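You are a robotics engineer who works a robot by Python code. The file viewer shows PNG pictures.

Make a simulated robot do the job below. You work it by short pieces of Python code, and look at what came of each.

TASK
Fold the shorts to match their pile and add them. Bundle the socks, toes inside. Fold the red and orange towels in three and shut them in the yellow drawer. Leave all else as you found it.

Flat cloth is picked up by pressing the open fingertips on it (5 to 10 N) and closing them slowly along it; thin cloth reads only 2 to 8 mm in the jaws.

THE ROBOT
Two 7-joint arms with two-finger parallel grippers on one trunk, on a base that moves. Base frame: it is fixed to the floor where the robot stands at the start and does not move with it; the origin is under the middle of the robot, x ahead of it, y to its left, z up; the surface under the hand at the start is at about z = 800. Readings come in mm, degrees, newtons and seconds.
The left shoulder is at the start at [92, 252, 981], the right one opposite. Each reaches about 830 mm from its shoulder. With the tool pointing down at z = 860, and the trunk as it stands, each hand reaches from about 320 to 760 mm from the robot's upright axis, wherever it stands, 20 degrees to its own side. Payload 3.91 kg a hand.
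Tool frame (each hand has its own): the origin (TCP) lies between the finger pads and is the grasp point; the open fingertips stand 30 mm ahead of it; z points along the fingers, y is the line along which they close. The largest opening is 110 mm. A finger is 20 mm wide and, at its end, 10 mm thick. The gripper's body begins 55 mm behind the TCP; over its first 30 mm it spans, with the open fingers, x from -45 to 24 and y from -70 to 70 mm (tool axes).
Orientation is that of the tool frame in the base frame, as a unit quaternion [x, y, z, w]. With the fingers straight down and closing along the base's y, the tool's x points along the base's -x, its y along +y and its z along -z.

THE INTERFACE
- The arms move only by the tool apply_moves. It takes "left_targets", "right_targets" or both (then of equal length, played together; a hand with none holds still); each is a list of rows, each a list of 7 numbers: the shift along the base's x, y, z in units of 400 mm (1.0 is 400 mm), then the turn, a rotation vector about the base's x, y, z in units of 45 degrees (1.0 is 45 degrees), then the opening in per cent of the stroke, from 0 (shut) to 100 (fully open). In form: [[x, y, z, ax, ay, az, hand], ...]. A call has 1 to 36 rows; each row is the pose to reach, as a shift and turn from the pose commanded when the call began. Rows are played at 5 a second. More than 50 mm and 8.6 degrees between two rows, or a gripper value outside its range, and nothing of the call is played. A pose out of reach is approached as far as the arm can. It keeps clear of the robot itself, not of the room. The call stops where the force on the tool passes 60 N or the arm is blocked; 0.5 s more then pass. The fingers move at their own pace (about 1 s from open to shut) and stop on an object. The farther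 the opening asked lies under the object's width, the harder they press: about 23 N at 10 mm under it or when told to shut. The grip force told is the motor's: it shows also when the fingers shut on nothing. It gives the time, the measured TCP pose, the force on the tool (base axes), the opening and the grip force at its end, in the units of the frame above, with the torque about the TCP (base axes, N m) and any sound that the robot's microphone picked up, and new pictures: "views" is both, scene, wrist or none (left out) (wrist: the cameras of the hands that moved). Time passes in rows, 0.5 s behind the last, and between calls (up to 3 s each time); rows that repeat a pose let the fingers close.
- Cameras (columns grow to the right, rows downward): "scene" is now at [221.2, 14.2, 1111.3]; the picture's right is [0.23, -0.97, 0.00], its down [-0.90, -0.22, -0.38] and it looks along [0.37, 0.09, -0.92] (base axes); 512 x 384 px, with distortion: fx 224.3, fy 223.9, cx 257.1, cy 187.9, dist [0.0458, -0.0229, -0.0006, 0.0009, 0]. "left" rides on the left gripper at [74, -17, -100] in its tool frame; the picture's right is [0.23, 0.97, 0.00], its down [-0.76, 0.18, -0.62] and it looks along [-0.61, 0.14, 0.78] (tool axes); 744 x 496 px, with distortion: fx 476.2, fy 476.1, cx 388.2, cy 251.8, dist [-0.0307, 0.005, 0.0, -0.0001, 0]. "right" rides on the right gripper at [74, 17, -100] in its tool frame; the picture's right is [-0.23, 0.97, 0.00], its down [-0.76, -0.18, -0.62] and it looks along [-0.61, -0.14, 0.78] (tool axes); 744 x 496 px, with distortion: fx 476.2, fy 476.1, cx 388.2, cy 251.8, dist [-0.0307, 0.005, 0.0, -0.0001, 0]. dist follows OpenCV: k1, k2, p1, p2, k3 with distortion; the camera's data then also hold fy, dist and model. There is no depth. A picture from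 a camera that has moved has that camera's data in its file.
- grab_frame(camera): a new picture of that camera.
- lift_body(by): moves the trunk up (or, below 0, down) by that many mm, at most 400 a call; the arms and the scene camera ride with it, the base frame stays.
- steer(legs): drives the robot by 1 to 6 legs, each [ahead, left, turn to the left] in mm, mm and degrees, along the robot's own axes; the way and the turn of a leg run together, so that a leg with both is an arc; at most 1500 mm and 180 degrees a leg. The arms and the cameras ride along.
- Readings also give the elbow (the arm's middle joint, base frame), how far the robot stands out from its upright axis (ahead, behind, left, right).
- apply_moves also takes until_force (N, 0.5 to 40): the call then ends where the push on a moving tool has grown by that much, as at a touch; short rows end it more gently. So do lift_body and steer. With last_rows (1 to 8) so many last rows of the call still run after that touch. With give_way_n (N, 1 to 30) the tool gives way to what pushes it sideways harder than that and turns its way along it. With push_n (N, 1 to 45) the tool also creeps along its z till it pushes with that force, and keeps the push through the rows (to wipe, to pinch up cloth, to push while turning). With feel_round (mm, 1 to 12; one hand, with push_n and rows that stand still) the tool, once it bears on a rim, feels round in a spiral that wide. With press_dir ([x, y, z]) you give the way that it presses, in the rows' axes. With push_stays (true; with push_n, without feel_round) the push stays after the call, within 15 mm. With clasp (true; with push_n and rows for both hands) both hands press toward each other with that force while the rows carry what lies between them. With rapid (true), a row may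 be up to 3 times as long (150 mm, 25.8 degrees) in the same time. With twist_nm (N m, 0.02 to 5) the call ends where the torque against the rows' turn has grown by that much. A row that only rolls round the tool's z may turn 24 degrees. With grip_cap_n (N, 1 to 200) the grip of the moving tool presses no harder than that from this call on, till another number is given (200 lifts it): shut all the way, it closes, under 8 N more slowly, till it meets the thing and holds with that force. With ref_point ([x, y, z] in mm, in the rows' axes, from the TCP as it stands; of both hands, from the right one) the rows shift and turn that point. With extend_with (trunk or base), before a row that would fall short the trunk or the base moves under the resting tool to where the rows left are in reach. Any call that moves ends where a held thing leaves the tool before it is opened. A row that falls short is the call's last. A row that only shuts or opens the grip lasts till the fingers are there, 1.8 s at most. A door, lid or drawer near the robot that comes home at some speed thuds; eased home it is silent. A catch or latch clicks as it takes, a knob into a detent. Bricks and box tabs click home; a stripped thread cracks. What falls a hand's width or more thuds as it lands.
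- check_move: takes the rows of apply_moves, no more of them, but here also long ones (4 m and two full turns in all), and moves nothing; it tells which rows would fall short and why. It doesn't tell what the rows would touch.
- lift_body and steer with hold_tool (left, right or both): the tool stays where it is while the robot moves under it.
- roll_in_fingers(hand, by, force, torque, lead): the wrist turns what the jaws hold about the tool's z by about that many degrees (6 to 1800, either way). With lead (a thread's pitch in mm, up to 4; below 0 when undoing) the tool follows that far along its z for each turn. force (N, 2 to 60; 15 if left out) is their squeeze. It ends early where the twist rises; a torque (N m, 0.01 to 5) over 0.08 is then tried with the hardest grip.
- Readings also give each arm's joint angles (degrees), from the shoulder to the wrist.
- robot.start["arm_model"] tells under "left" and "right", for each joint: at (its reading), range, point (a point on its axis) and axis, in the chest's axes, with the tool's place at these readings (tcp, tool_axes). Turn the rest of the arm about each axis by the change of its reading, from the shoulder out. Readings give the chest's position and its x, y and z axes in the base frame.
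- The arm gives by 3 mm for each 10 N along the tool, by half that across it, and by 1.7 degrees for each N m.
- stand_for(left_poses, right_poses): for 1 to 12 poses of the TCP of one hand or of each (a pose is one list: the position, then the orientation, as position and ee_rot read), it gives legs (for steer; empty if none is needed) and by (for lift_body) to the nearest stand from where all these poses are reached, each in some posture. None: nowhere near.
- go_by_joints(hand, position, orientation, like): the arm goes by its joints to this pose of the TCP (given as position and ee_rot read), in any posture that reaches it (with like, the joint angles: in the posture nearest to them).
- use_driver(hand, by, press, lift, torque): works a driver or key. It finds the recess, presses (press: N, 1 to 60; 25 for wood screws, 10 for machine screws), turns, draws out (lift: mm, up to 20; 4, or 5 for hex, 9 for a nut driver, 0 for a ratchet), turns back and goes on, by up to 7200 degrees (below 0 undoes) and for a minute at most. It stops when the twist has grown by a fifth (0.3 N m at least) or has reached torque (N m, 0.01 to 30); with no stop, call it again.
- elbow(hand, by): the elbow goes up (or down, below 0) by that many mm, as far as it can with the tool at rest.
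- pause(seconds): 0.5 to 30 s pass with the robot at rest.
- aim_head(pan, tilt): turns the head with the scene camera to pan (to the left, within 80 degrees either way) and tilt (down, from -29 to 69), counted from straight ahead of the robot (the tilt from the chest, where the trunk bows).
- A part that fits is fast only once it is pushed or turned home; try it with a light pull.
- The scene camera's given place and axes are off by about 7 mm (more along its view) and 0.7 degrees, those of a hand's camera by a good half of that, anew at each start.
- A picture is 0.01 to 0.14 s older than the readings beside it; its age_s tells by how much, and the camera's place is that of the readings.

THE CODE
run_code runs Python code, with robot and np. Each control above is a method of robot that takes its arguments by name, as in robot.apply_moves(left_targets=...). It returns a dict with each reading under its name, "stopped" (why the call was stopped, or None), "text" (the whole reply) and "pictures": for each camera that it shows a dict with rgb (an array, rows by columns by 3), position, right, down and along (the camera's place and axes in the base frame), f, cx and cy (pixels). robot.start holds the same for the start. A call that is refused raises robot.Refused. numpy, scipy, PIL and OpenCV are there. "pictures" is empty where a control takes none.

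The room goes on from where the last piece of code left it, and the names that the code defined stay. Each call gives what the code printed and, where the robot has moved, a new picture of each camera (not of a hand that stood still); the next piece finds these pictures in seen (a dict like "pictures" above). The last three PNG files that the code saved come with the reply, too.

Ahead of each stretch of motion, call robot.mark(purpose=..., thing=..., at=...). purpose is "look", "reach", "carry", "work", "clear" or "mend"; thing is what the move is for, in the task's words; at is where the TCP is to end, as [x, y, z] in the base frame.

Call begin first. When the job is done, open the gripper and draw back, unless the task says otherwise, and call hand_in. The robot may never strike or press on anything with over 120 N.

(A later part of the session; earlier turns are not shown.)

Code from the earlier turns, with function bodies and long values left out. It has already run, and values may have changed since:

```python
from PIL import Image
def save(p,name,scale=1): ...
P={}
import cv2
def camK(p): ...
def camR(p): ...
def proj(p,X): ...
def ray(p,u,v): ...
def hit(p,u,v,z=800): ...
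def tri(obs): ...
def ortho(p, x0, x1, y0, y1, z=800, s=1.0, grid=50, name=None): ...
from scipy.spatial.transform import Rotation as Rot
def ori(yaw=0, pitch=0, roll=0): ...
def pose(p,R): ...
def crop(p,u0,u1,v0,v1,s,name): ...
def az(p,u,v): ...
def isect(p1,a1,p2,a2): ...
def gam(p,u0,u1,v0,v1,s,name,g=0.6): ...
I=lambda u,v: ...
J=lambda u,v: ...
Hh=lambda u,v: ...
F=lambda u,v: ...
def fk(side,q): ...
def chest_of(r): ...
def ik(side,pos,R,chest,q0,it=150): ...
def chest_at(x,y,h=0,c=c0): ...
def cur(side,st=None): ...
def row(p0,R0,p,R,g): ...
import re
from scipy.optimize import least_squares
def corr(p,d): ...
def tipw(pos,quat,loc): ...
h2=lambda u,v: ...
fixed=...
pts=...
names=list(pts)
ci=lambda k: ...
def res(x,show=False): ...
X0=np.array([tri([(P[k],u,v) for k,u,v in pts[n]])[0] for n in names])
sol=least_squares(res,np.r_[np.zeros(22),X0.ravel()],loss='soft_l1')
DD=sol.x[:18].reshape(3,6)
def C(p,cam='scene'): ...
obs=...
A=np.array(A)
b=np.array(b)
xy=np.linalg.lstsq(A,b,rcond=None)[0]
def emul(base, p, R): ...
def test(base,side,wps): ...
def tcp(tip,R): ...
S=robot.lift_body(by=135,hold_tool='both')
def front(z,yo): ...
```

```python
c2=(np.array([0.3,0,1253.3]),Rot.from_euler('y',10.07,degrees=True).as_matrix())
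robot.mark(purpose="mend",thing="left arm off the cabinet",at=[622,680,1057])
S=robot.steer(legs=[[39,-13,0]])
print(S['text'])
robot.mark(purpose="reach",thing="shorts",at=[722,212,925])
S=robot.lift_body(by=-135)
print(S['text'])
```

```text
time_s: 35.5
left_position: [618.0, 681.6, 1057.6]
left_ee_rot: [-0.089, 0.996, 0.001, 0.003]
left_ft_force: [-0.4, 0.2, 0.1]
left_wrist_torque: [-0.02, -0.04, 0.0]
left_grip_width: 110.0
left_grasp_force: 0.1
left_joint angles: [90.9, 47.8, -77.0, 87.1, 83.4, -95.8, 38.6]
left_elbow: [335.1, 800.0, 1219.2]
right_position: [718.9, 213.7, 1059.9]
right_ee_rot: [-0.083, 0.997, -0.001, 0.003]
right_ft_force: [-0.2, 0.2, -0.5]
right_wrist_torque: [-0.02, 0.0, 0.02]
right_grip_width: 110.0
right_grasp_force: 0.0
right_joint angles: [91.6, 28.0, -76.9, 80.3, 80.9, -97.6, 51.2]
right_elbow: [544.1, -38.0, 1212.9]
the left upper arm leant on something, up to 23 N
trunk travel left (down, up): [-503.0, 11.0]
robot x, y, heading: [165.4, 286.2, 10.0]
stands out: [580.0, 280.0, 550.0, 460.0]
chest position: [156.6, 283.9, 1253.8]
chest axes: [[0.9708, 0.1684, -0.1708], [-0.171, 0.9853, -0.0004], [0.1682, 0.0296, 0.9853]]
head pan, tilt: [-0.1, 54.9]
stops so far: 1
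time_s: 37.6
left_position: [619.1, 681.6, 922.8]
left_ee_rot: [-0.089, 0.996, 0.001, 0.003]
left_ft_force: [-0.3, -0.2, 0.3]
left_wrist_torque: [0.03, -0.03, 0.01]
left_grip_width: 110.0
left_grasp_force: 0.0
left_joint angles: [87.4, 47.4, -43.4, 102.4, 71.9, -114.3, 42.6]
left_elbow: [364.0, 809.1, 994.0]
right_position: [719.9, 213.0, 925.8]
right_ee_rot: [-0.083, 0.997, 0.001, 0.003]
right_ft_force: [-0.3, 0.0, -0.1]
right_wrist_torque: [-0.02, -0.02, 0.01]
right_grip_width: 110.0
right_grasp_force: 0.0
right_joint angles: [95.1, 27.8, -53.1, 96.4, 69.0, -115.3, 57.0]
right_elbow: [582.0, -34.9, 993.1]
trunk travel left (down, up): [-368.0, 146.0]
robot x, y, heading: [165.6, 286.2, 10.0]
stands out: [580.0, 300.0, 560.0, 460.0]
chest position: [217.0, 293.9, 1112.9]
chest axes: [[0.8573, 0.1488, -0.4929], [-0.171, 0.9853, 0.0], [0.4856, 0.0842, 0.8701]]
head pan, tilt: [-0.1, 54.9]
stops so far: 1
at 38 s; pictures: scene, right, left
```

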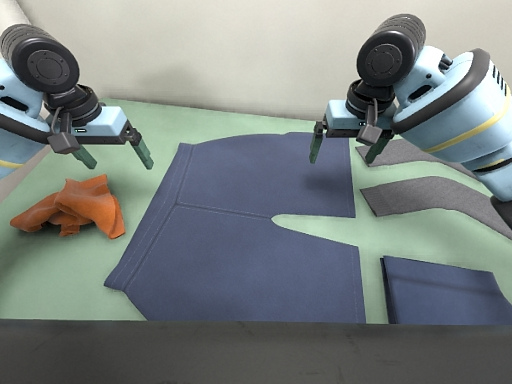

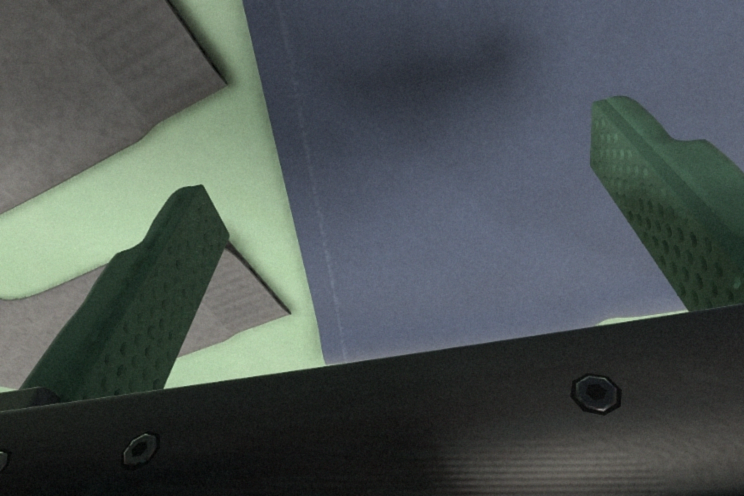

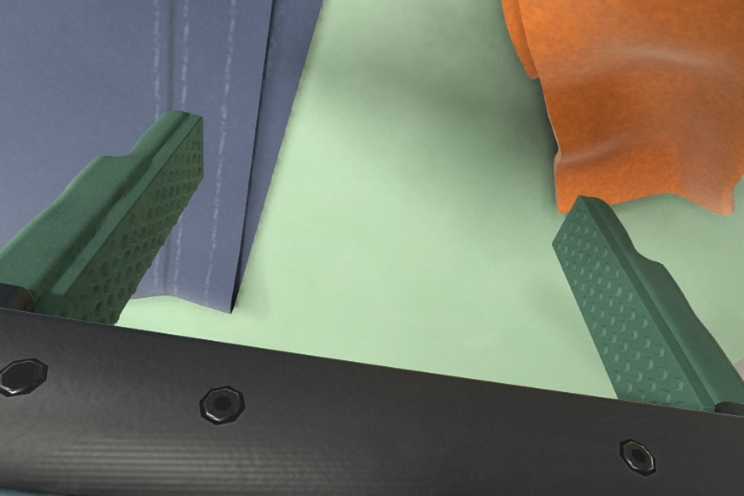

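```python
from scipy.spatial.transform import Slerp
from scipy.interpolate import PchipInterpolator
G={'left':110.,'right':110.}
def brief(r):
    o=[]
    for s in('left','right'):
        o.append(f"{s[0].upper()} p{r[s+'_position']} F{r[s+'_ft_force']} T{r[s+'_wrist_torque']} w{r[s+'_grip_width']} g{r[s+'_grasp_force']} el{r[s+'_elbow']} q{[round(v) for v in r[s+'_joint angles']]}")
    known=('time_s','left_','right_','trunk travel','robot x','stands out','chest','head pan','stops so far')
    o+=[l for l in r['text'].split('\n') if not l.startswith(known)]
    o.append(f"t={r['time_s']} base{r['robot x, y, heading']} chest{r['chest position']}")
    print('\n'.join(o))
def plan(paths,step=35,dang=7.5,n=None,ease=True):
    # paths: {side:[(pos,R,grip_mm),...]}, same number of waypoints; smooth common timing
    data={};seg=None
    for s,w in paths.items():
        p0,R0=cur(s); ps=np.array([p0]+[np.array(x[0],float) for x in w]); Rs=Rot.concatenate([R0]+[x[1] for x in w]); gs=np.array([G[s]]+[x[2] for x in w],float)
        d=np.maximum(np.linalg.norm(np.diff(ps,axis=0),axis=1)/step,np.degrees((Rs[1:]*Rs[:-1].inv()).magnitude())/dang)
        d=np.maximum(d,np.abs(np.diff(gs))/25); d=np.maximum(d,.3)
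        seg=d if seg is None else np.maximum(seg,d); data[s]=(ps,Rs,gs)
    t=np.r_[0,np.cumsum(seg)]; N=n or max(1,int(np.ceil(t[-1]*(1.08 if ease else 1)+(1 if ease else 0))))
    while True:
        u=np.arange(1,N+1)/N
        if ease and N>3:
            v=np.minimum(1,np.minimum(np.arange(1,N+1),np.arange(N,0,-1))/2.); u=np.cumsum(v)/v.sum()
        tt=np.minimum(u*t[-1],t[-1]); out={};ok=True
        for s,(ps,Rs,gs) in data.items():
            pp=PchipInterpolator(t,ps)(tt) if len(t)>2 else ps[0]+np.outer(u,ps[1]-ps[0])
            RR=Slerp(t,Rs)(tt); gg=np.interp(tt,t,gs)
            out[s]=[(pp[i],RR[i],gg[i]) for i in range(N)]
            dp=np.linalg.norm(np.diff(np.vstack([ps[0],pp]),axis=0),axis=1).max()
            Ra=Rot.concatenate([Rs[0],RR]); da=np.degrees((Ra[1:]*Ra[:-1].inv()).magnitude()).max()
            ok&=dp<49 and da<8.4
        if ok: return out
        N+=1
def torows(pl):
    return {s+'_targets':[row(*cur(s),p,R,g) for p,R,g in w] for s,w in pl.items()}
def play(pl,check=True,show=True,**kw):
    global S
    N=len(next(iter(pl.values())))
    if check and N<=36:
        t=robot.check_move(**torows(pl))['text']
        if 'fall short' in t: raise RuntimeError(t)
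    for i in range(0,N,36):
        S=robot.apply_moves(**torows({s:w[i:i+36] for s,w in pl.items()}),**kw)
        for s,w in pl.items(): G[s]=w[min(i+35,N-1)][2]
        if S['stopped']: break
    if show: brief(S)
    return S
def go(left=None,right=None,step=35,dang=7.5,n=None,ease=True,**kw):
    return play(plan({s:w for s,w in(('left',left),('right',right)) if w},step,dang,n,ease),**kw)
robot.mark(purpose="reach",thing="shorts, far edge",at=[883,200,862])
go(left=[([740,605,905],ori(-62),62),([776,587,862],ori(-90),46)],right=[([848,203,905],ori(68),62),([883,200,862],ori(90),46)]);
```

```text
L p[776.1, 586.5, 860.9] F[-0.6, -0.1, 0.4] T[0.01, -0.08, 0.0] w47.7 g0.2 el[485.1, 689.9, 1039.8] q[106, 21, -73, 58, 73, -94, -65]
R p[883.7, 200.5, 860.4] F[-0.1, 0.0, -0.3] T[0.0, -0.01, 0.0] w45.1 g0.0 el[608.1, 62.1, 1056.0] q[110, 12, -74, 36, 73, -90, -58]
left joints allow a turn about the tool's z of: [100.0, -240.0]
right joints allow a turn about the tool's z of: [230.0, -110.0]
t=41.5 base[165.6, 286.2, 10.0] chest[216.8, 293.8, 1113.7]
at 42 s; pictures: scene, right, left
```

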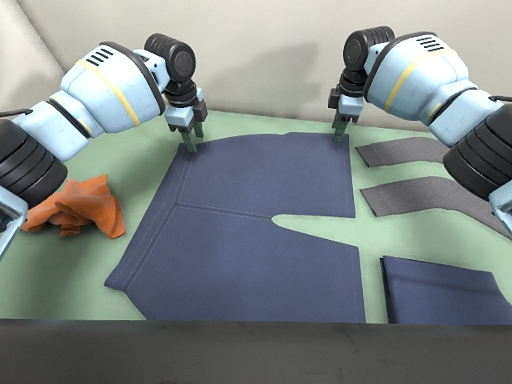

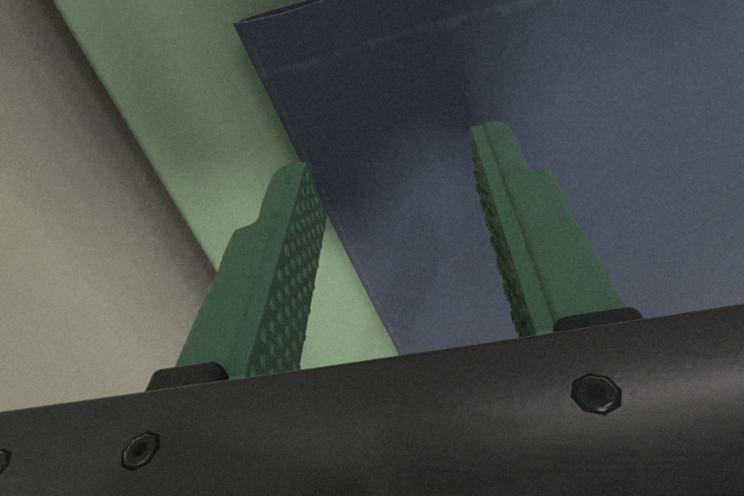

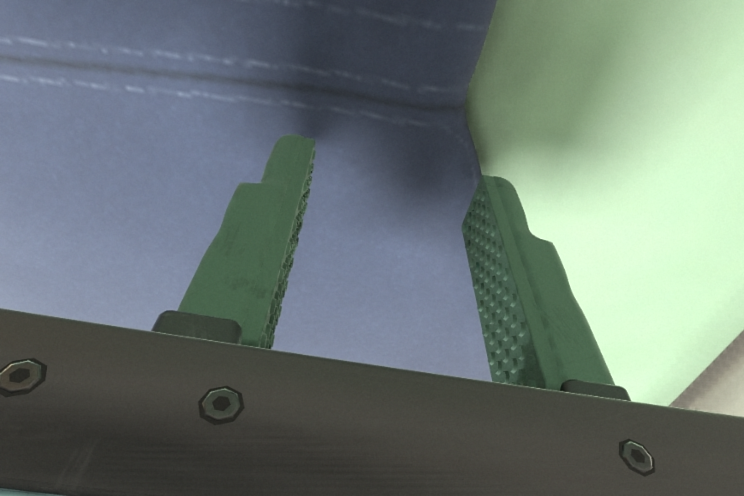

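```python
def landing(side,z=803,name=None,pos=None,R=None,w=None,pic=None):
    p,R_=cur(side); p=p if pos is None else np.array(pos,float); R=R or R_; w=w or S[side+'_grip_width']
    cam=C(pic or seen[side],side); im=np.ascontiguousarray(cam['rgb'].copy())
    for sg in(1,-1):
        c=np.array([p+R.apply([a,sg*(w/2+b),30]) for a,b in((10,0),(10,10),(-10,10),(-10,0))]); c[:,2]=z
        cv2.polylines(im,[proj(cam,c).round().astype(np.int32)],True,(255,60,60),1,cv2.LINE_AA)
    if name: Image.fromarray(im).save(name)
    return im
landing('right',804,'a.png');landing('left',804,'b.png')
cr=C(seen['right'],'right');cl=C(seen['left'],'left')
print(tri([(cr,235,24),(C(P['nR'],'right'),341,279)]),hit(cr,235,24,806),hit(cr,400,355,804),hit(cl,466,105,804),hit(cl,480,172,804))
```

```text
(array([924.1, 158.3, 800.2]), [[-1.2, 7.1], [-1.8, -1.0]]) [921.1 155.6 806. ] [905.2 314.5 804. ] [795.7 606.6 804. ] [808.4 583.9 804. ]
at 42 s; pictures: a.png, b.png
```

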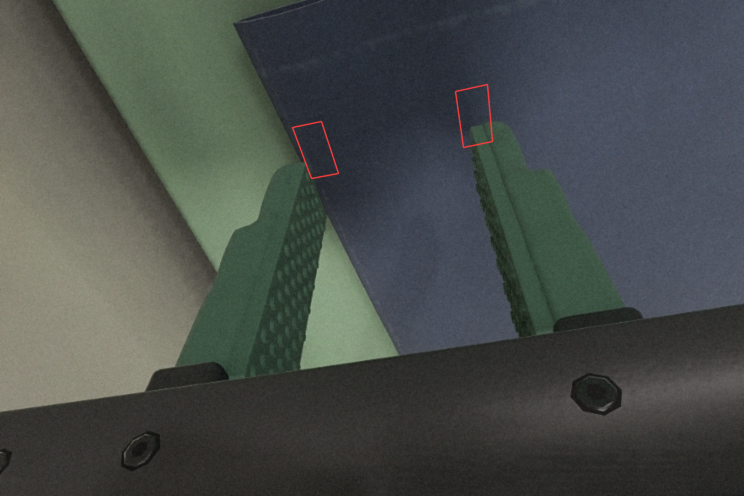

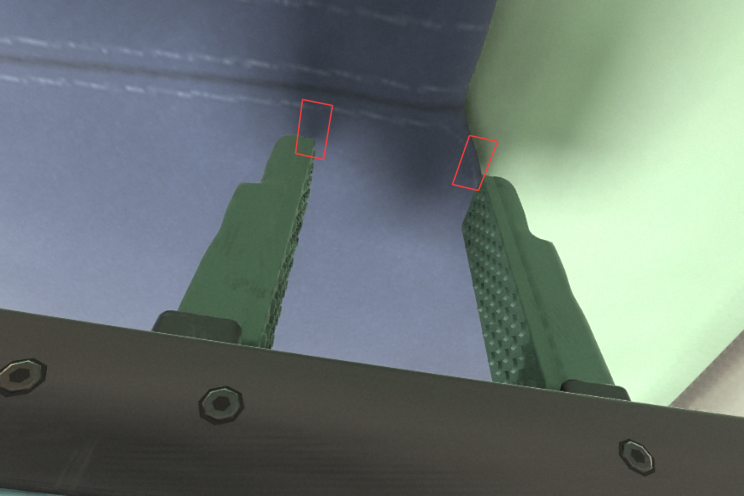

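```python
def press(sides,f=7,n=6,**kw):
    return play({s:[(*cur(s),G[s])]*n for s in sides},check=False,push_n=f,**kw)
def shut(sides,f=7,n=8,shift=None,to=0,**kw):
    pl={}
    for s in sides:
        p,R=cur(s); d=np.array((shift or {}).get(s,[0,0,0]),float)
        pl[s]=[(p+d*(i+1)/n,R,G[s]+(to-G[s])*(i+1)/n) for i in range(n)]+[(p+d,R,to)]*1
    return play(pl,check=False,push_n=f,**kw)
go(left=[([773,586,839],ori(-90),46)],right=[([883,200,839],ori(90),46)],n=2,show=False)
press(['left','right'])
```

```text
L p[773.2, 586.1, 832.5] F[0.2, 0.3, 7.6] T[0.04, 0.02, 0.0] w45.8 g0.1 el[482.9, 687.9, 1029.2] q[104, 21, -75, 57, 73, -90, -66]
R p[882.7, 200.2, 832.2] F[1.0, -0.3, 7.6] T[-0.06, 0.07, 0.02] w44.9 g0.1 el[605.0, 68.9, 1044.0] q[107, 11, -74, 33, 72, -88, -59]
left joints allow a turn about the tool's z of: [100.0, -240.0]
right joints allow a turn about the tool's z of: [230.0, -110.0]
t=43.7 base[165.6, 286.2, 10.0] chest[215.9, 293.5, 1114.6]
at 44 s; pictures: scene, right, left
```

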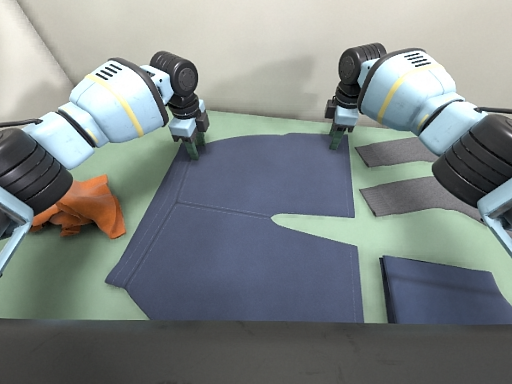

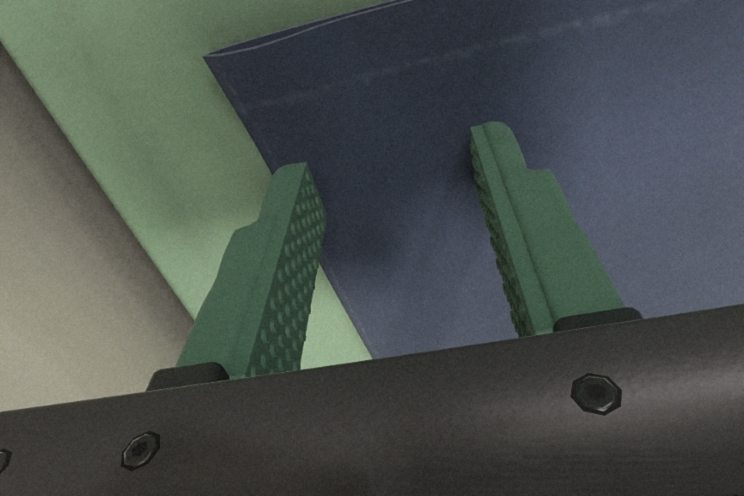

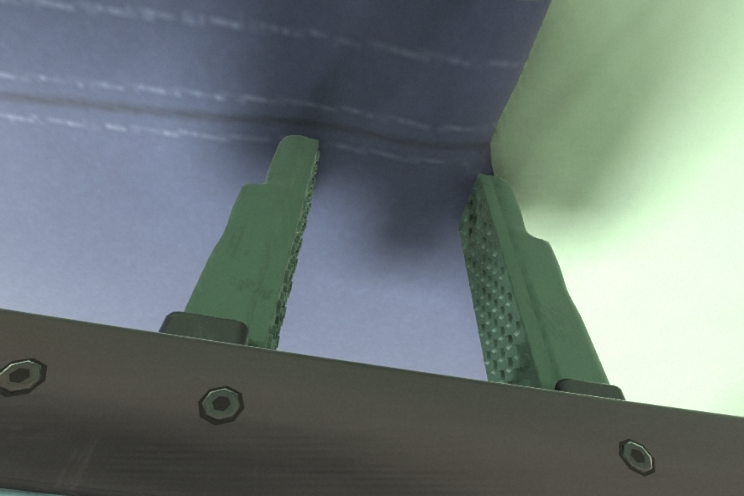

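```python
shut(['left','right'],shift={'left':[-19,0,0],'right':[-19,0,0]});
```

```text
L p[754.6, 585.3, 833.0] F[1.4, -1.6, 6.2] T[-0.09, -0.05, 0.0] w6.3 g17.4 el[471.1, 707.9, 1024.0] q[103, 25, -74, 65, 74, -91, -62]
R p[863.7, 201.6, 832.4] F[0.8, 1.7, 6.6] T[-0.02, -0.04, -0.01] w4.2 g13.9 el[603.0, 35.9, 1033.0] q[105, 17, -73, 47, 71, -89, -52]
left joints allow a turn about the tool's z of: [110.0, -240.0]
right joints allow a turn about the tool's z of: [230.0, -120.0]
t=45.8 base[165.6, 286.2, 10.0] chest[216.1, 293.5, 1114.5]
at 46 s; pictures: scene, right, left
```

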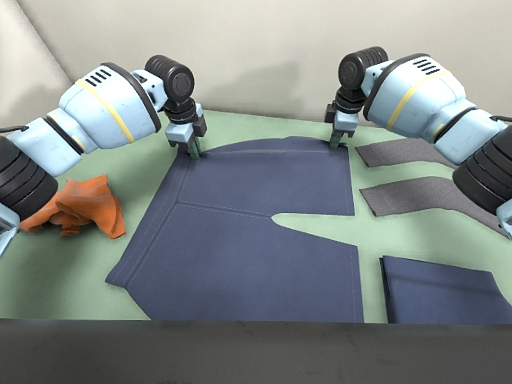

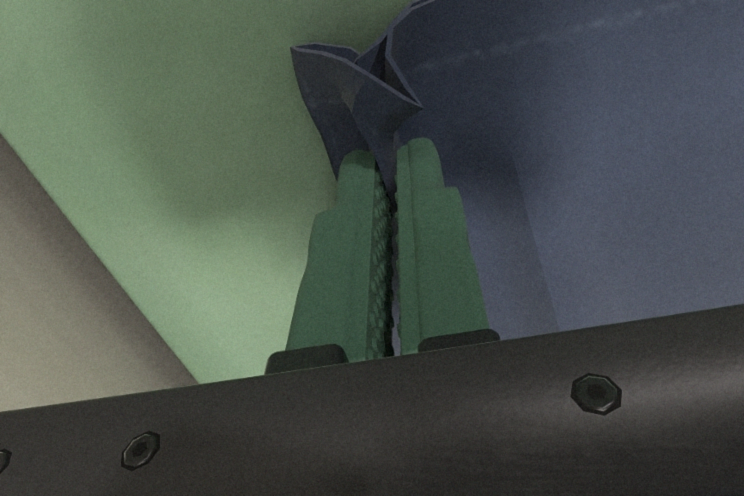

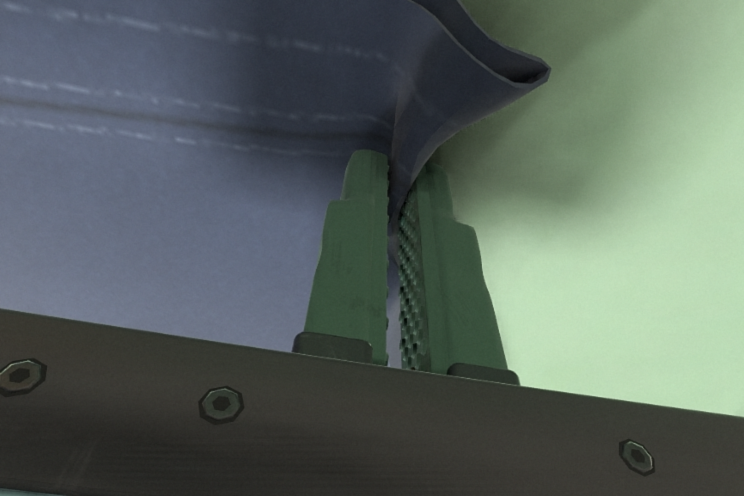

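```python
def arcpt(r,y,th,k,R,x0=600,z0=803):
    return tcp([x0+k*r*np.cos(np.radians(th)),y,z0+k*r*np.sin(np.radians(th))],R)
wl=[];wr=[]
for th,k,pit in((12,.98,0),(35,.97,4),(62,.96,10),(90,.96,15)):
    wl.append((arcpt(155,585,th,k,ori(-90,pit)),ori(-90,pit),0)); wr.append((arcpt(264,201,th,k,ori(90,pit)),ori(90,pit),0))
robot.mark(purpose="work",thing="shorts, fold leg on leg",at=list(wr[-1][0]))
go(left=wl,right=wr,step=28);
```

```text
L p[591.4, 585.4, 976.8] F[-0.7, -2.7, 0.4] T[-0.08, -0.08, -0.03] w6.1 g17.5 el[371.0, 824.0, 1067.0] q[107, 52, -64, 123, 79, -100, -33]
R p[592.3, 199.3, 1081.2] F[0.0, 3.0, -1.5] T[0.08, 0.03, 0.01] w3.4 g23.3 el[563.0, -101.1, 1193.1] q[137, 41, -77, 126, 100, -103, 6]
left joints allow a turn about the tool's z of: [140.0, -210.0]
right joints allow a turn about the tool's z of: [170.0, -180.0]
t=49.7 base[165.6, 286.2, 10.0] chest[216.9, 293.5, 1114.2]
at 50 s; pictures: scene, right, left
```

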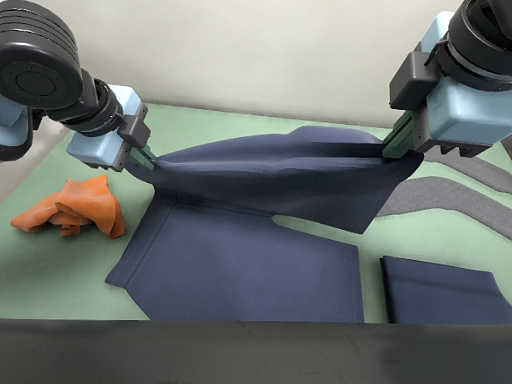

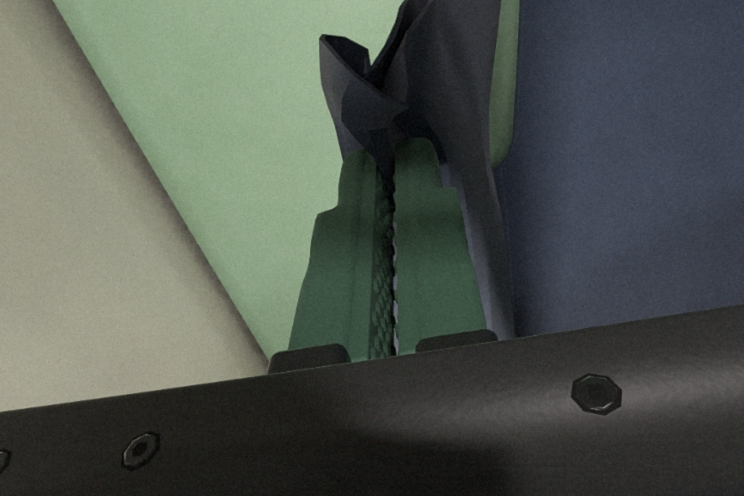

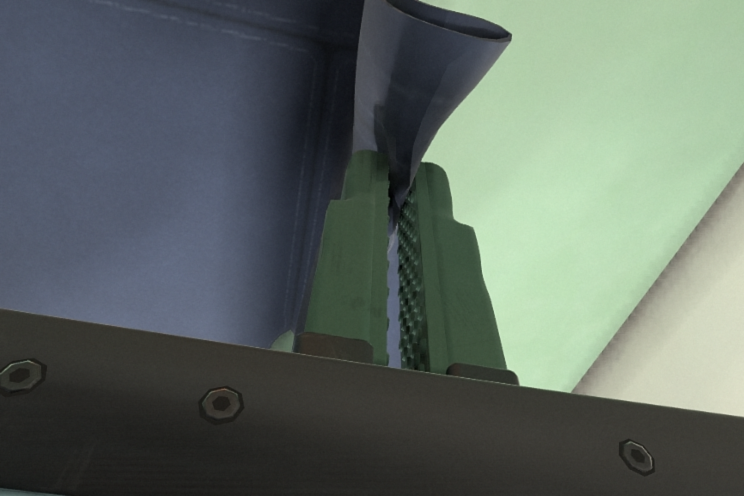

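```python
def leg_to(x,y,h,frm=None):
    bx,by,bh=frm or S['robot x, y, heading']; th=(h-bh+180)%360-180; m=np.radians(bh+th/2)
    d=np.array([x-bx,y-by]); k=1 if abs(th)<.1 else (np.radians(th)/2)/np.sin(np.radians(th)/2)
    return [float(k*(d[0]*np.cos(m)+d[1]*np.sin(m))),float(k*(-d[0]*np.sin(m)+d[1]*np.cos(m))),float(th)]
S=robot.steer(legs=[leg_to(118,268,-10)],hold_tool='both');brief(S)
if not S['stopped']:
    S=robot.lift_body(by=120,hold_tool='both');brief(S)
```

```text
L p[591.7, 585.7, 977.2] F[-0.8, -2.1, 0.2] T[-0.07, -0.1, -0.04] w5.9 g17.5 el[347.1, 815.0, 1098.9] q[99, 84, -57, 130, 84, -93, -36]
R p[591.8, 199.5, 1080.6] F[-0.2, 2.6, -1.3] T[0.04, 0.0, 0.01] w3.4 g22.6 el[447.8, -88.0, 1199.2] q[136, 12, -81, 96, 93, -97, -15]
t=55.1 base[119.3, 267.4, -10.5] chest[169.8, 257.2, 1113.2]
L p[591.4, 584.9, 976.4] F[-0.3, -0.9, 0.0] T[-0.11, -0.02, -0.05] w5.9 g17.4 el[334.1, 807.9, 1200.1] q[78, 78, -76, 120, 68, -75, -35]
R p[591.7, 198.9, 1078.4] F[-0.1, 1.7, -0.9] T[0.04, 0.03, 0.01] w3.4 g23.1 el[415.1, -82.0, 1277.1] q[111, 12, -95, 93, 84, -82, -18]
t=57.4 base[119.3, 267.4, -10.5] chest[123.1, 265.3, 1239.9]
at 57 s; pictures: scene
```

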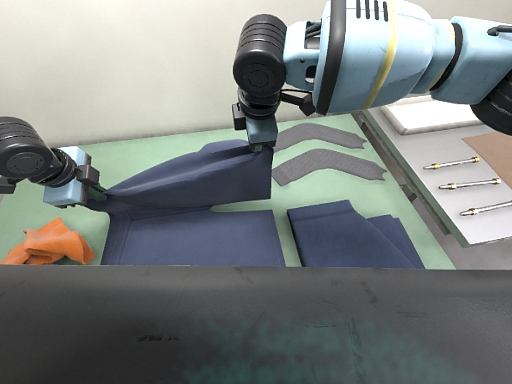

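```python
wl=[];wr=[]
for th,k,pl_,pr_,f in((115,.95,18,19,.3),(140,.95,20,23,.6),(162,.96,22,26,.85),(176,.975,22,27,1)):
    Rl=ori(-90,pl_);Rr=ori(90,pr_)
    wl.append((arcpt(157,584-3*f,th,k,Rl,597,806),Rl,0)); wr.append((arcpt(262,199-4*f,th,k,Rr,602,803),Rr,0))
print(wl[-1][0],wr[-1][0])
robot.mark(purpose="work",thing="shorts, fold leg on leg",at=list(wr[-1][0]))
go(left=wl,right=wr,step=26);
```

```text
[433.1 581.  844.5] [333.6 195.  847.5]
L p[433.1, 581.5, 845.6] F[-1.0, -1.6, 0.7] T[-0.05, -0.02, -0.04] w6.1 g17.4 el[280.0, 828.1, 1189.9] q[54, 85, -93, 138, 18, -58, -1]
R p[333.3, 195.5, 849.6] F[0.3, 2.6, -0.3] T[0.02, -0.03, 0.01] w3.4 g23.1 el[410.1, -43.1, 1128.0] q[88, 4, -129, 131, 29, -90, 42]
left joints allow a turn about the tool's z of: [170.0, -170.0]
right joints allow a turn about the tool's z of: [200.0, -80.0]
t=61.3 base[119.3, 267.3, -10.5] chest[123.4, 265.4, 1239.4]
at 61 s; pictures: scene, right, left
```

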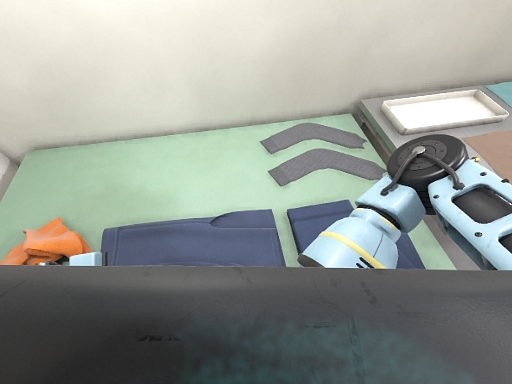

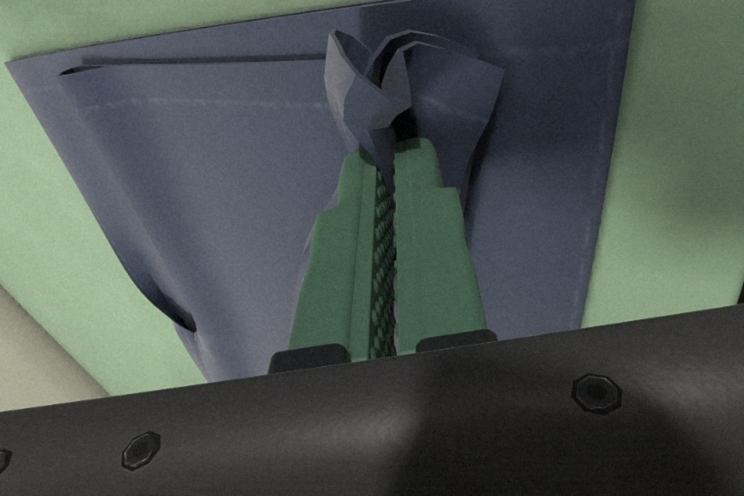

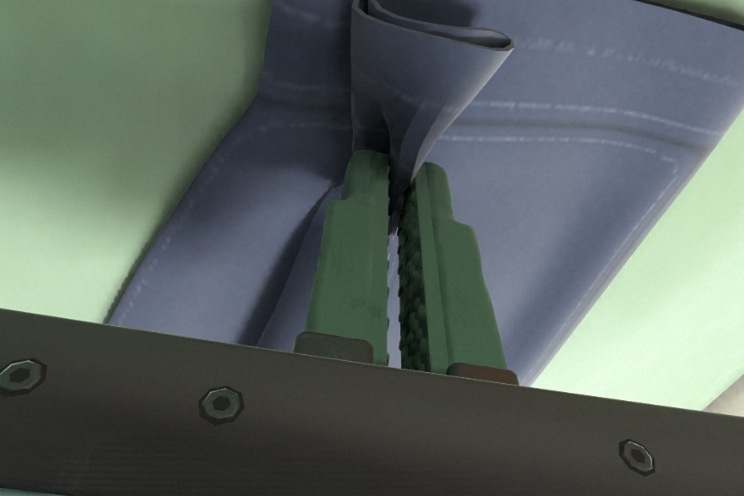

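```python
ortho(C(seen['right'],'right'),250,650,120,420,z=805,s=2.5,name='a.png',grid=25)
ortho(C(seen['left'],'left'),300,680,420,700,z=806,s=2.5,name='b.png',grid=25)
ortho(C(seen['scene']),450,700,50,750,z=806,s=2,name='c.png',grid=50)
```

```text
at 61 s; pictures: a.png, b.png, c.png
```

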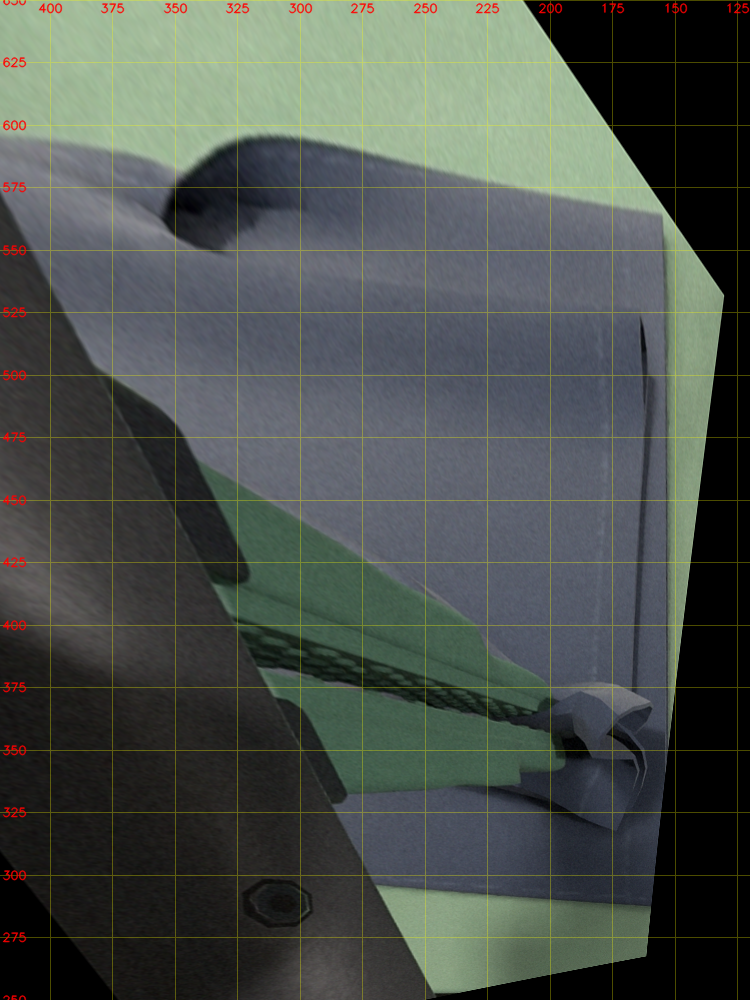

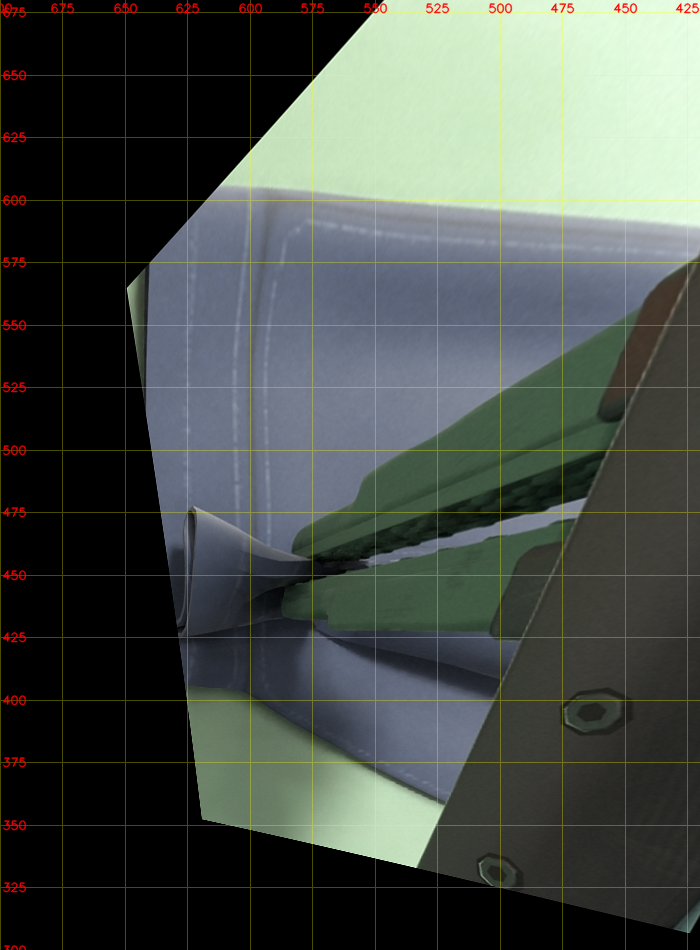

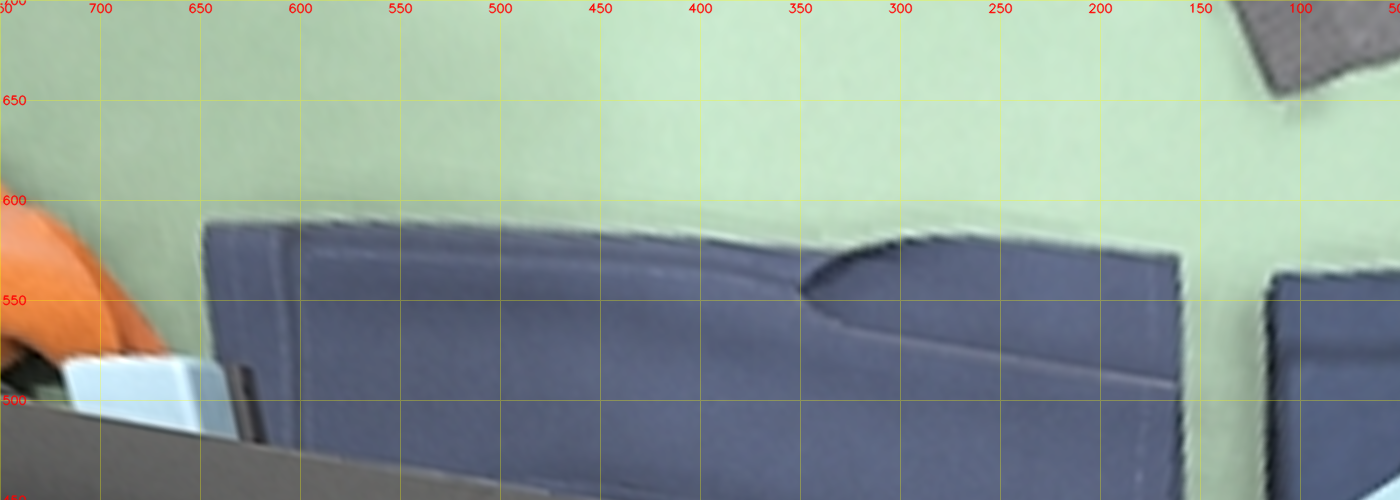

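```python
wl=[];wr=[]
for th,kl,kr,pl_,pr_ in((150,.92,.88,21,25),(120,.92,.89,19,21),(88,.92,.91,16,17)):
    Rl=ori(-90,pl_);Rr=ori(90,pr_)
    wl.append((arcpt(157,582,th,kl,Rl,597,806),Rl,0)); wr.append((arcpt(262,196,th,kr,Rr,602,803),Rr,0))
robot.mark(purpose="mend",thing="shorts, fold onto the centre seam",at=list(wr[-1][0]))
go(left=wl,right=wr,step=30);
ortho(C(seen['scene'] if 0 else robot.grab_frame(camera='scene')['pictures']['scene']),450,750,50,750,z=804,s=2,name='c.png',grid=50);
```

```text
L p[594.4, 581.5, 979.1] F[-0.5, -1.0, -0.3] T[-0.01, -0.05, -0.01] w5.9 g17.2 el[334.0, 808.0, 1199.1] q[79, 78, -76, 121, 67, -74, -34]
R p[601.6, 195.9, 1069.9] F[-0.4, 1.1, -1.1] T[0.0, -0.07, 0.0] w3.4 g22.5 el[415.0, -82.0, 1280.9] q[112, 12, -98, 93, 82, -78, -17]
left joints allow a turn about the tool's z of: [140.0, -210.0]
right joints allow a turn about the tool's z of: [190.0, -150.0]
t=64.9 base[119.3, 267.3, -10.5] chest[123.7, 265.4, 1239.1]
at 65 s; pictures: scene, right, left, c.png
```

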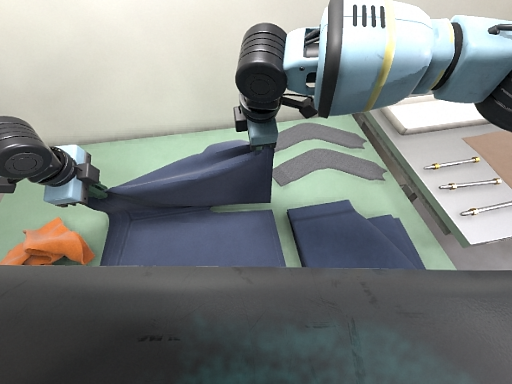

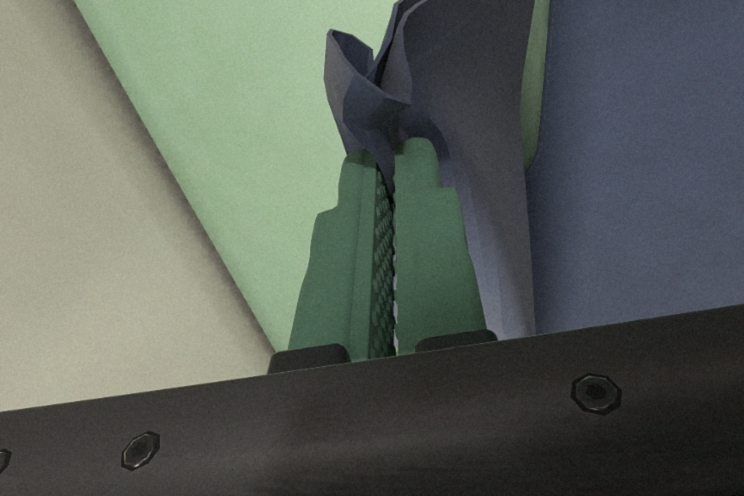

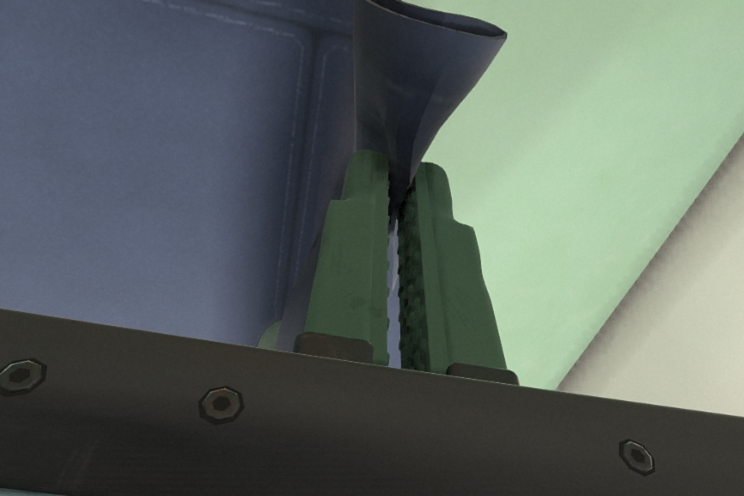

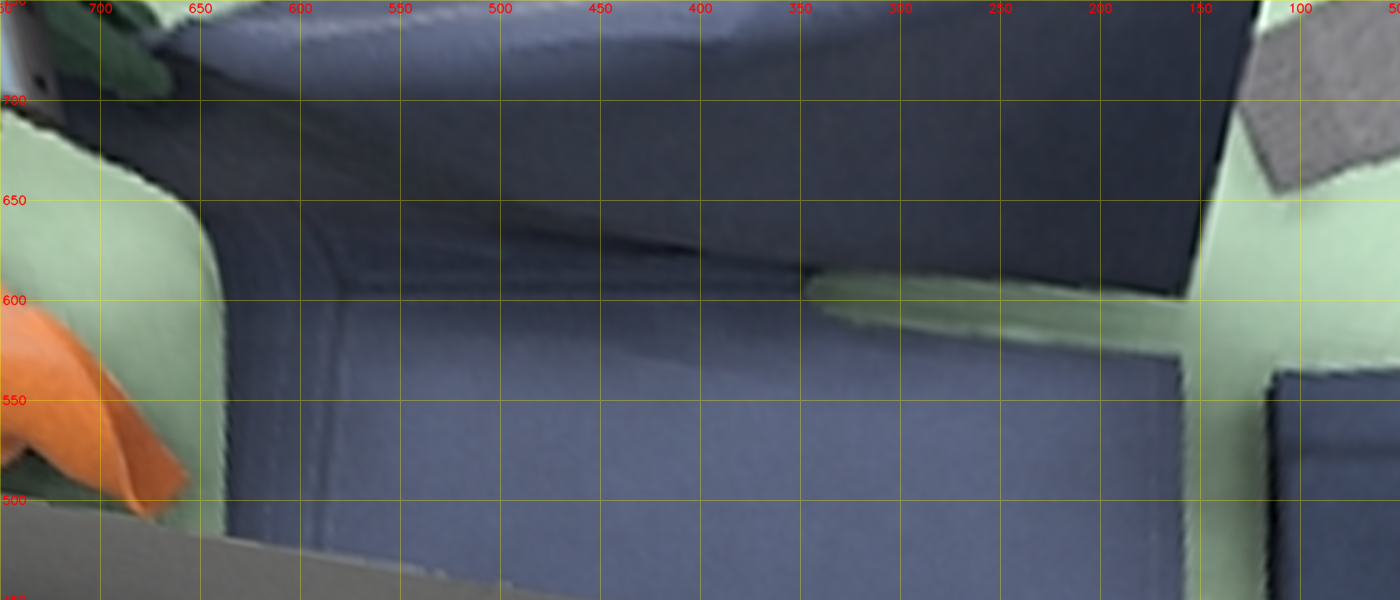

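```python
wl=[];wr=[]
for th,kl,kr,pl_,pr_ in((115,.89,.86,20,22),(140,.86,.82,23,27),(162,.845,.80,26,31),(175,.84,.797,27,33)):
    Rl=ori(-90,pl_);Rr=ori(90,pr_)
    wl.append((arcpt(157,582,th,kl,Rl,597,809),Rl,0)); wr.append((arcpt(262,195,th,kr,Rr,602,804),Rr,0))
print(wl[-1][0],wr[-1][0])
robot.mark(purpose="work",thing="shorts, fold leg on leg",at=list(wr[-1][0]))
go(left=wl,right=wr,step=26);
def pic(cam): return C(robot.grab_frame(camera=cam)['pictures'][cam],cam)
ortho(pic('right'),250,650,120,420,z=805,s=2.5,name='a.png',grid=25)
ortho(pic('left'),300,680,420,700,z=806,s=2.5,name='b.png',grid=25)
ortho(pic('scene'),450,700,50,750,z=806,s=2,name='c.png',grid=50);
```

```text
[452.  582.  847.2] [377.6 195.  847.4]
L p[450.8, 582.6, 846.6] F[-1.0, -0.7, 0.8] T[0.02, -0.04, -0.01] w5.9 g17.1 el[281.9, 826.1, 1185.9] q[53, 84, -93, 137, 12, -58, 2]
R p[377.7, 194.9, 847.2] F[0.2, 1.2, -0.1] T[0.01, 0.03, 0.03] w3.4 g23.4 el[410.0, -51.0, 1135.0] q[89, 6, -129, 127, 25, -89, 39]
left joints allow a turn about the tool's z of: [170.0, -170.0]
right joints allow a turn about the tool's z of: [210.0, -80.0]
t=68.6 base[119.3, 267.4, -10.5] chest[123.0, 265.5, 1239.9]
at 69 s; pictures: scene, right, left, a.png, b.png, c.png
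```

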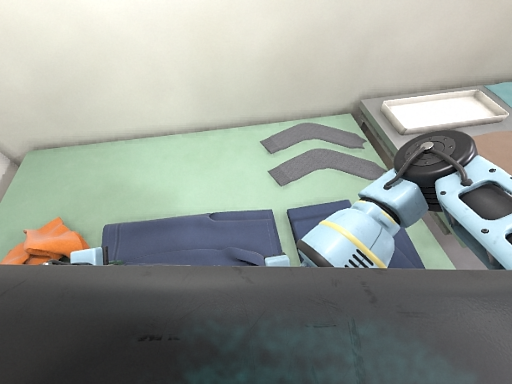

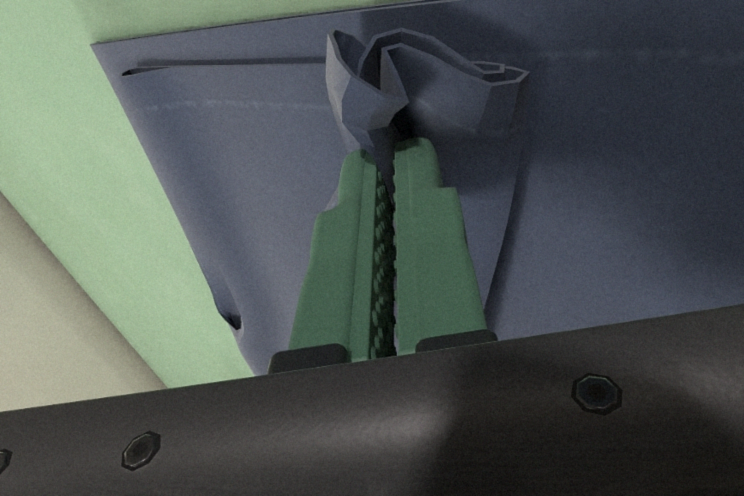

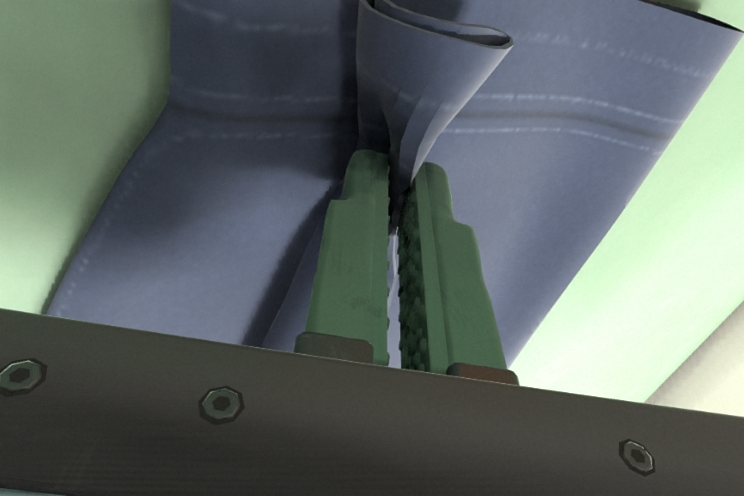

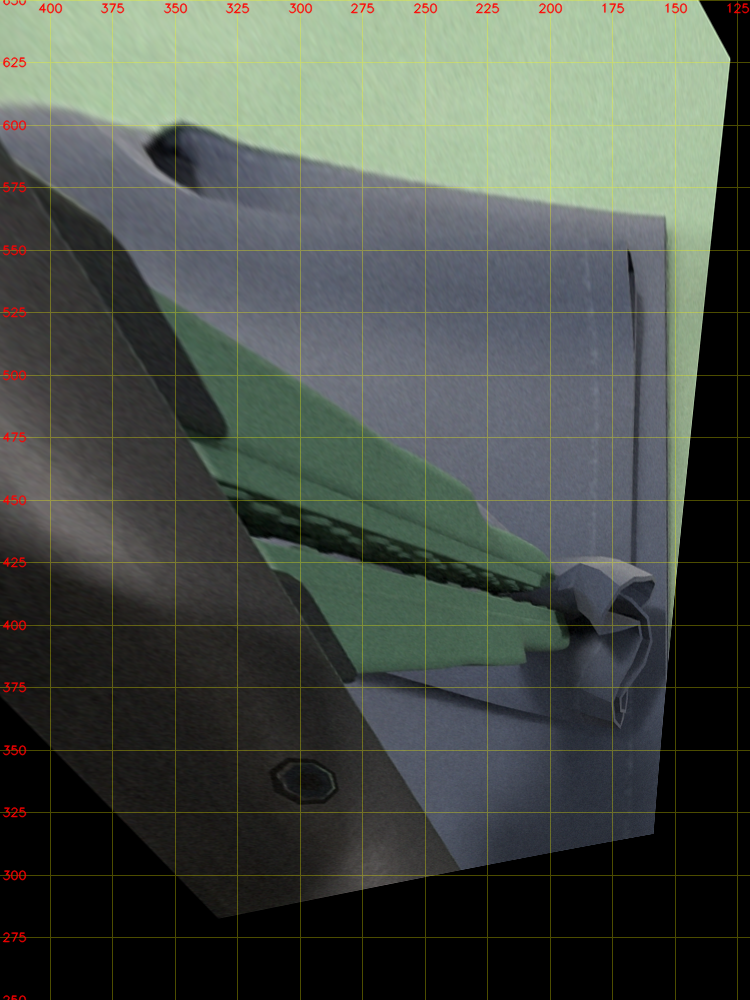

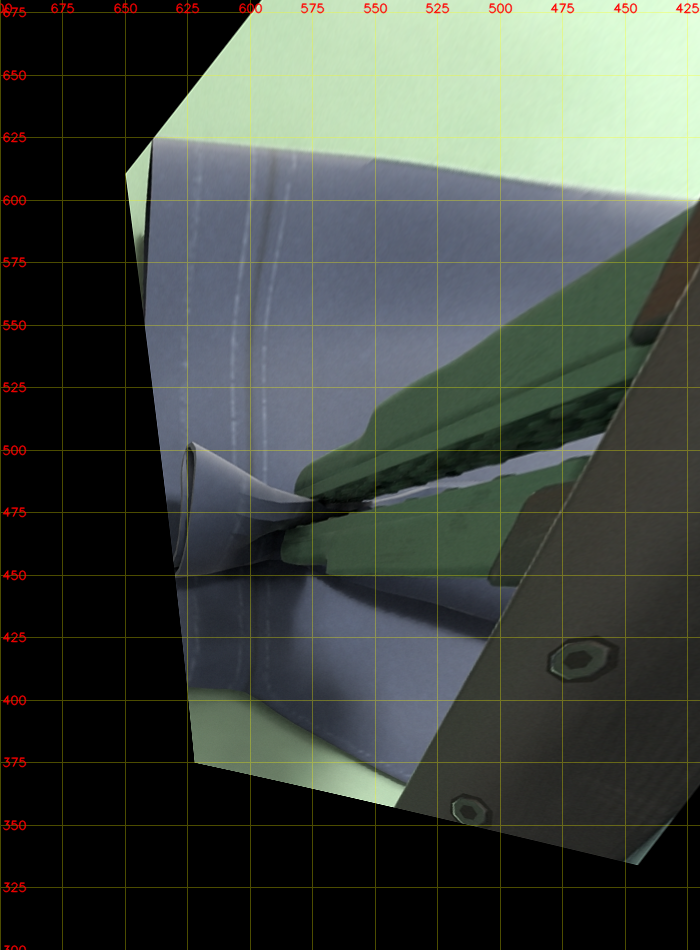

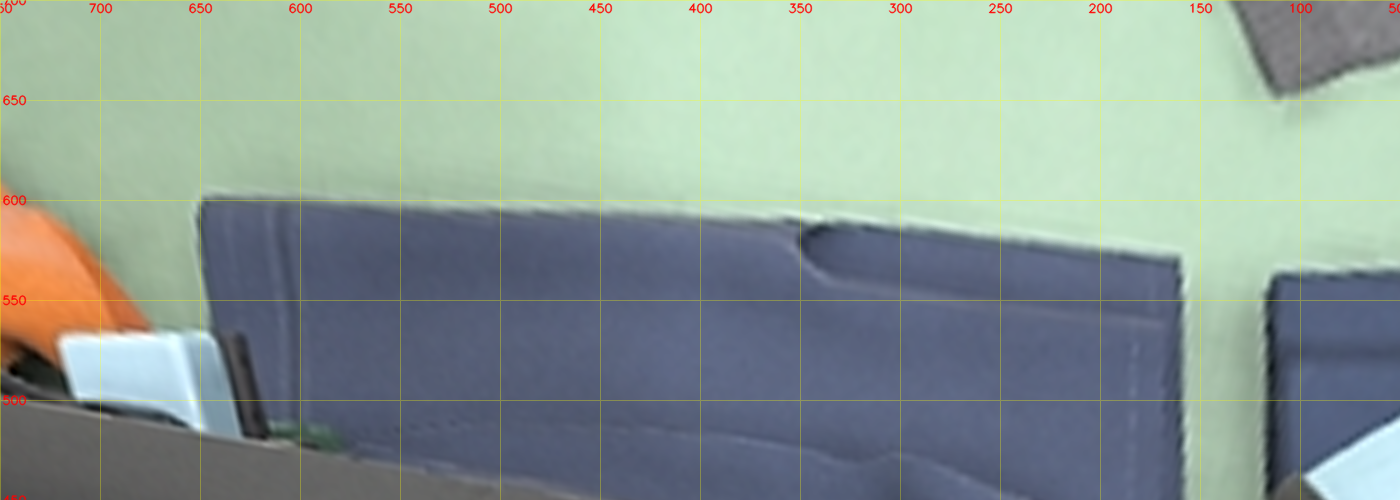

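```python
def T(tip,R,g): return (tcp(tip,R),R,g)
robot.mark(purpose="clear",thing="shorts, folded edge",at=[295,188,852])
go(left=[T([461,576,829],ori(-90,30),0)],right=[T([356,188,829],ori(90,30),0)],step=20,show=False)
pl={'left':[T([461,576,829],ori(-90,30),16)]*2,'right':[T([356,188,829],ori(90,30),16)]*2}
for i in range(1,6):
    f=i/5
    pl['left'].append(T([461-66*f,576,829-6*f],ori(-90,30-20*f),16+10*f)); pl['right'].append(T([356-66*f,188,829-6*f],ori(90,30-20*f),16+10*f))
play(pl)
ortho(pic('right'),230,650,120,420,z=805,s=2.5,name='a.png',grid=25)
ortho(pic('left'),300,680,420,700,z=806,s=2.5,name='b.png',grid=25);
```

```text
L p[389.8, 576.6, 851.9] F[-0.4, 0.1, 0.5] T[0.0, -0.06, -0.01] w27.1 g0.0 el[277.1, 829.0, 1195.2] q[54, 86, -92, 142, 33, -62, -8]
R p[285.1, 186.8, 852.2] F[-0.1, 0.4, -0.2] T[-0.05, -0.01, 0.0] w24.4 g0.0 el[402.1, -69.1, 1123.9] q[87, 9, -124, 135, 44, -83, 36]
left joints allow a turn about the tool's z of: [160.0, -180.0]
right joints allow a turn about the tool's z of: [200.0, -110.0]
t=71.9 base[119.3, 267.3, -10.5] chest[123.5, 265.3, 1239.3]
at 72 s; pictures: scene, right, left, a.png, b.png
```

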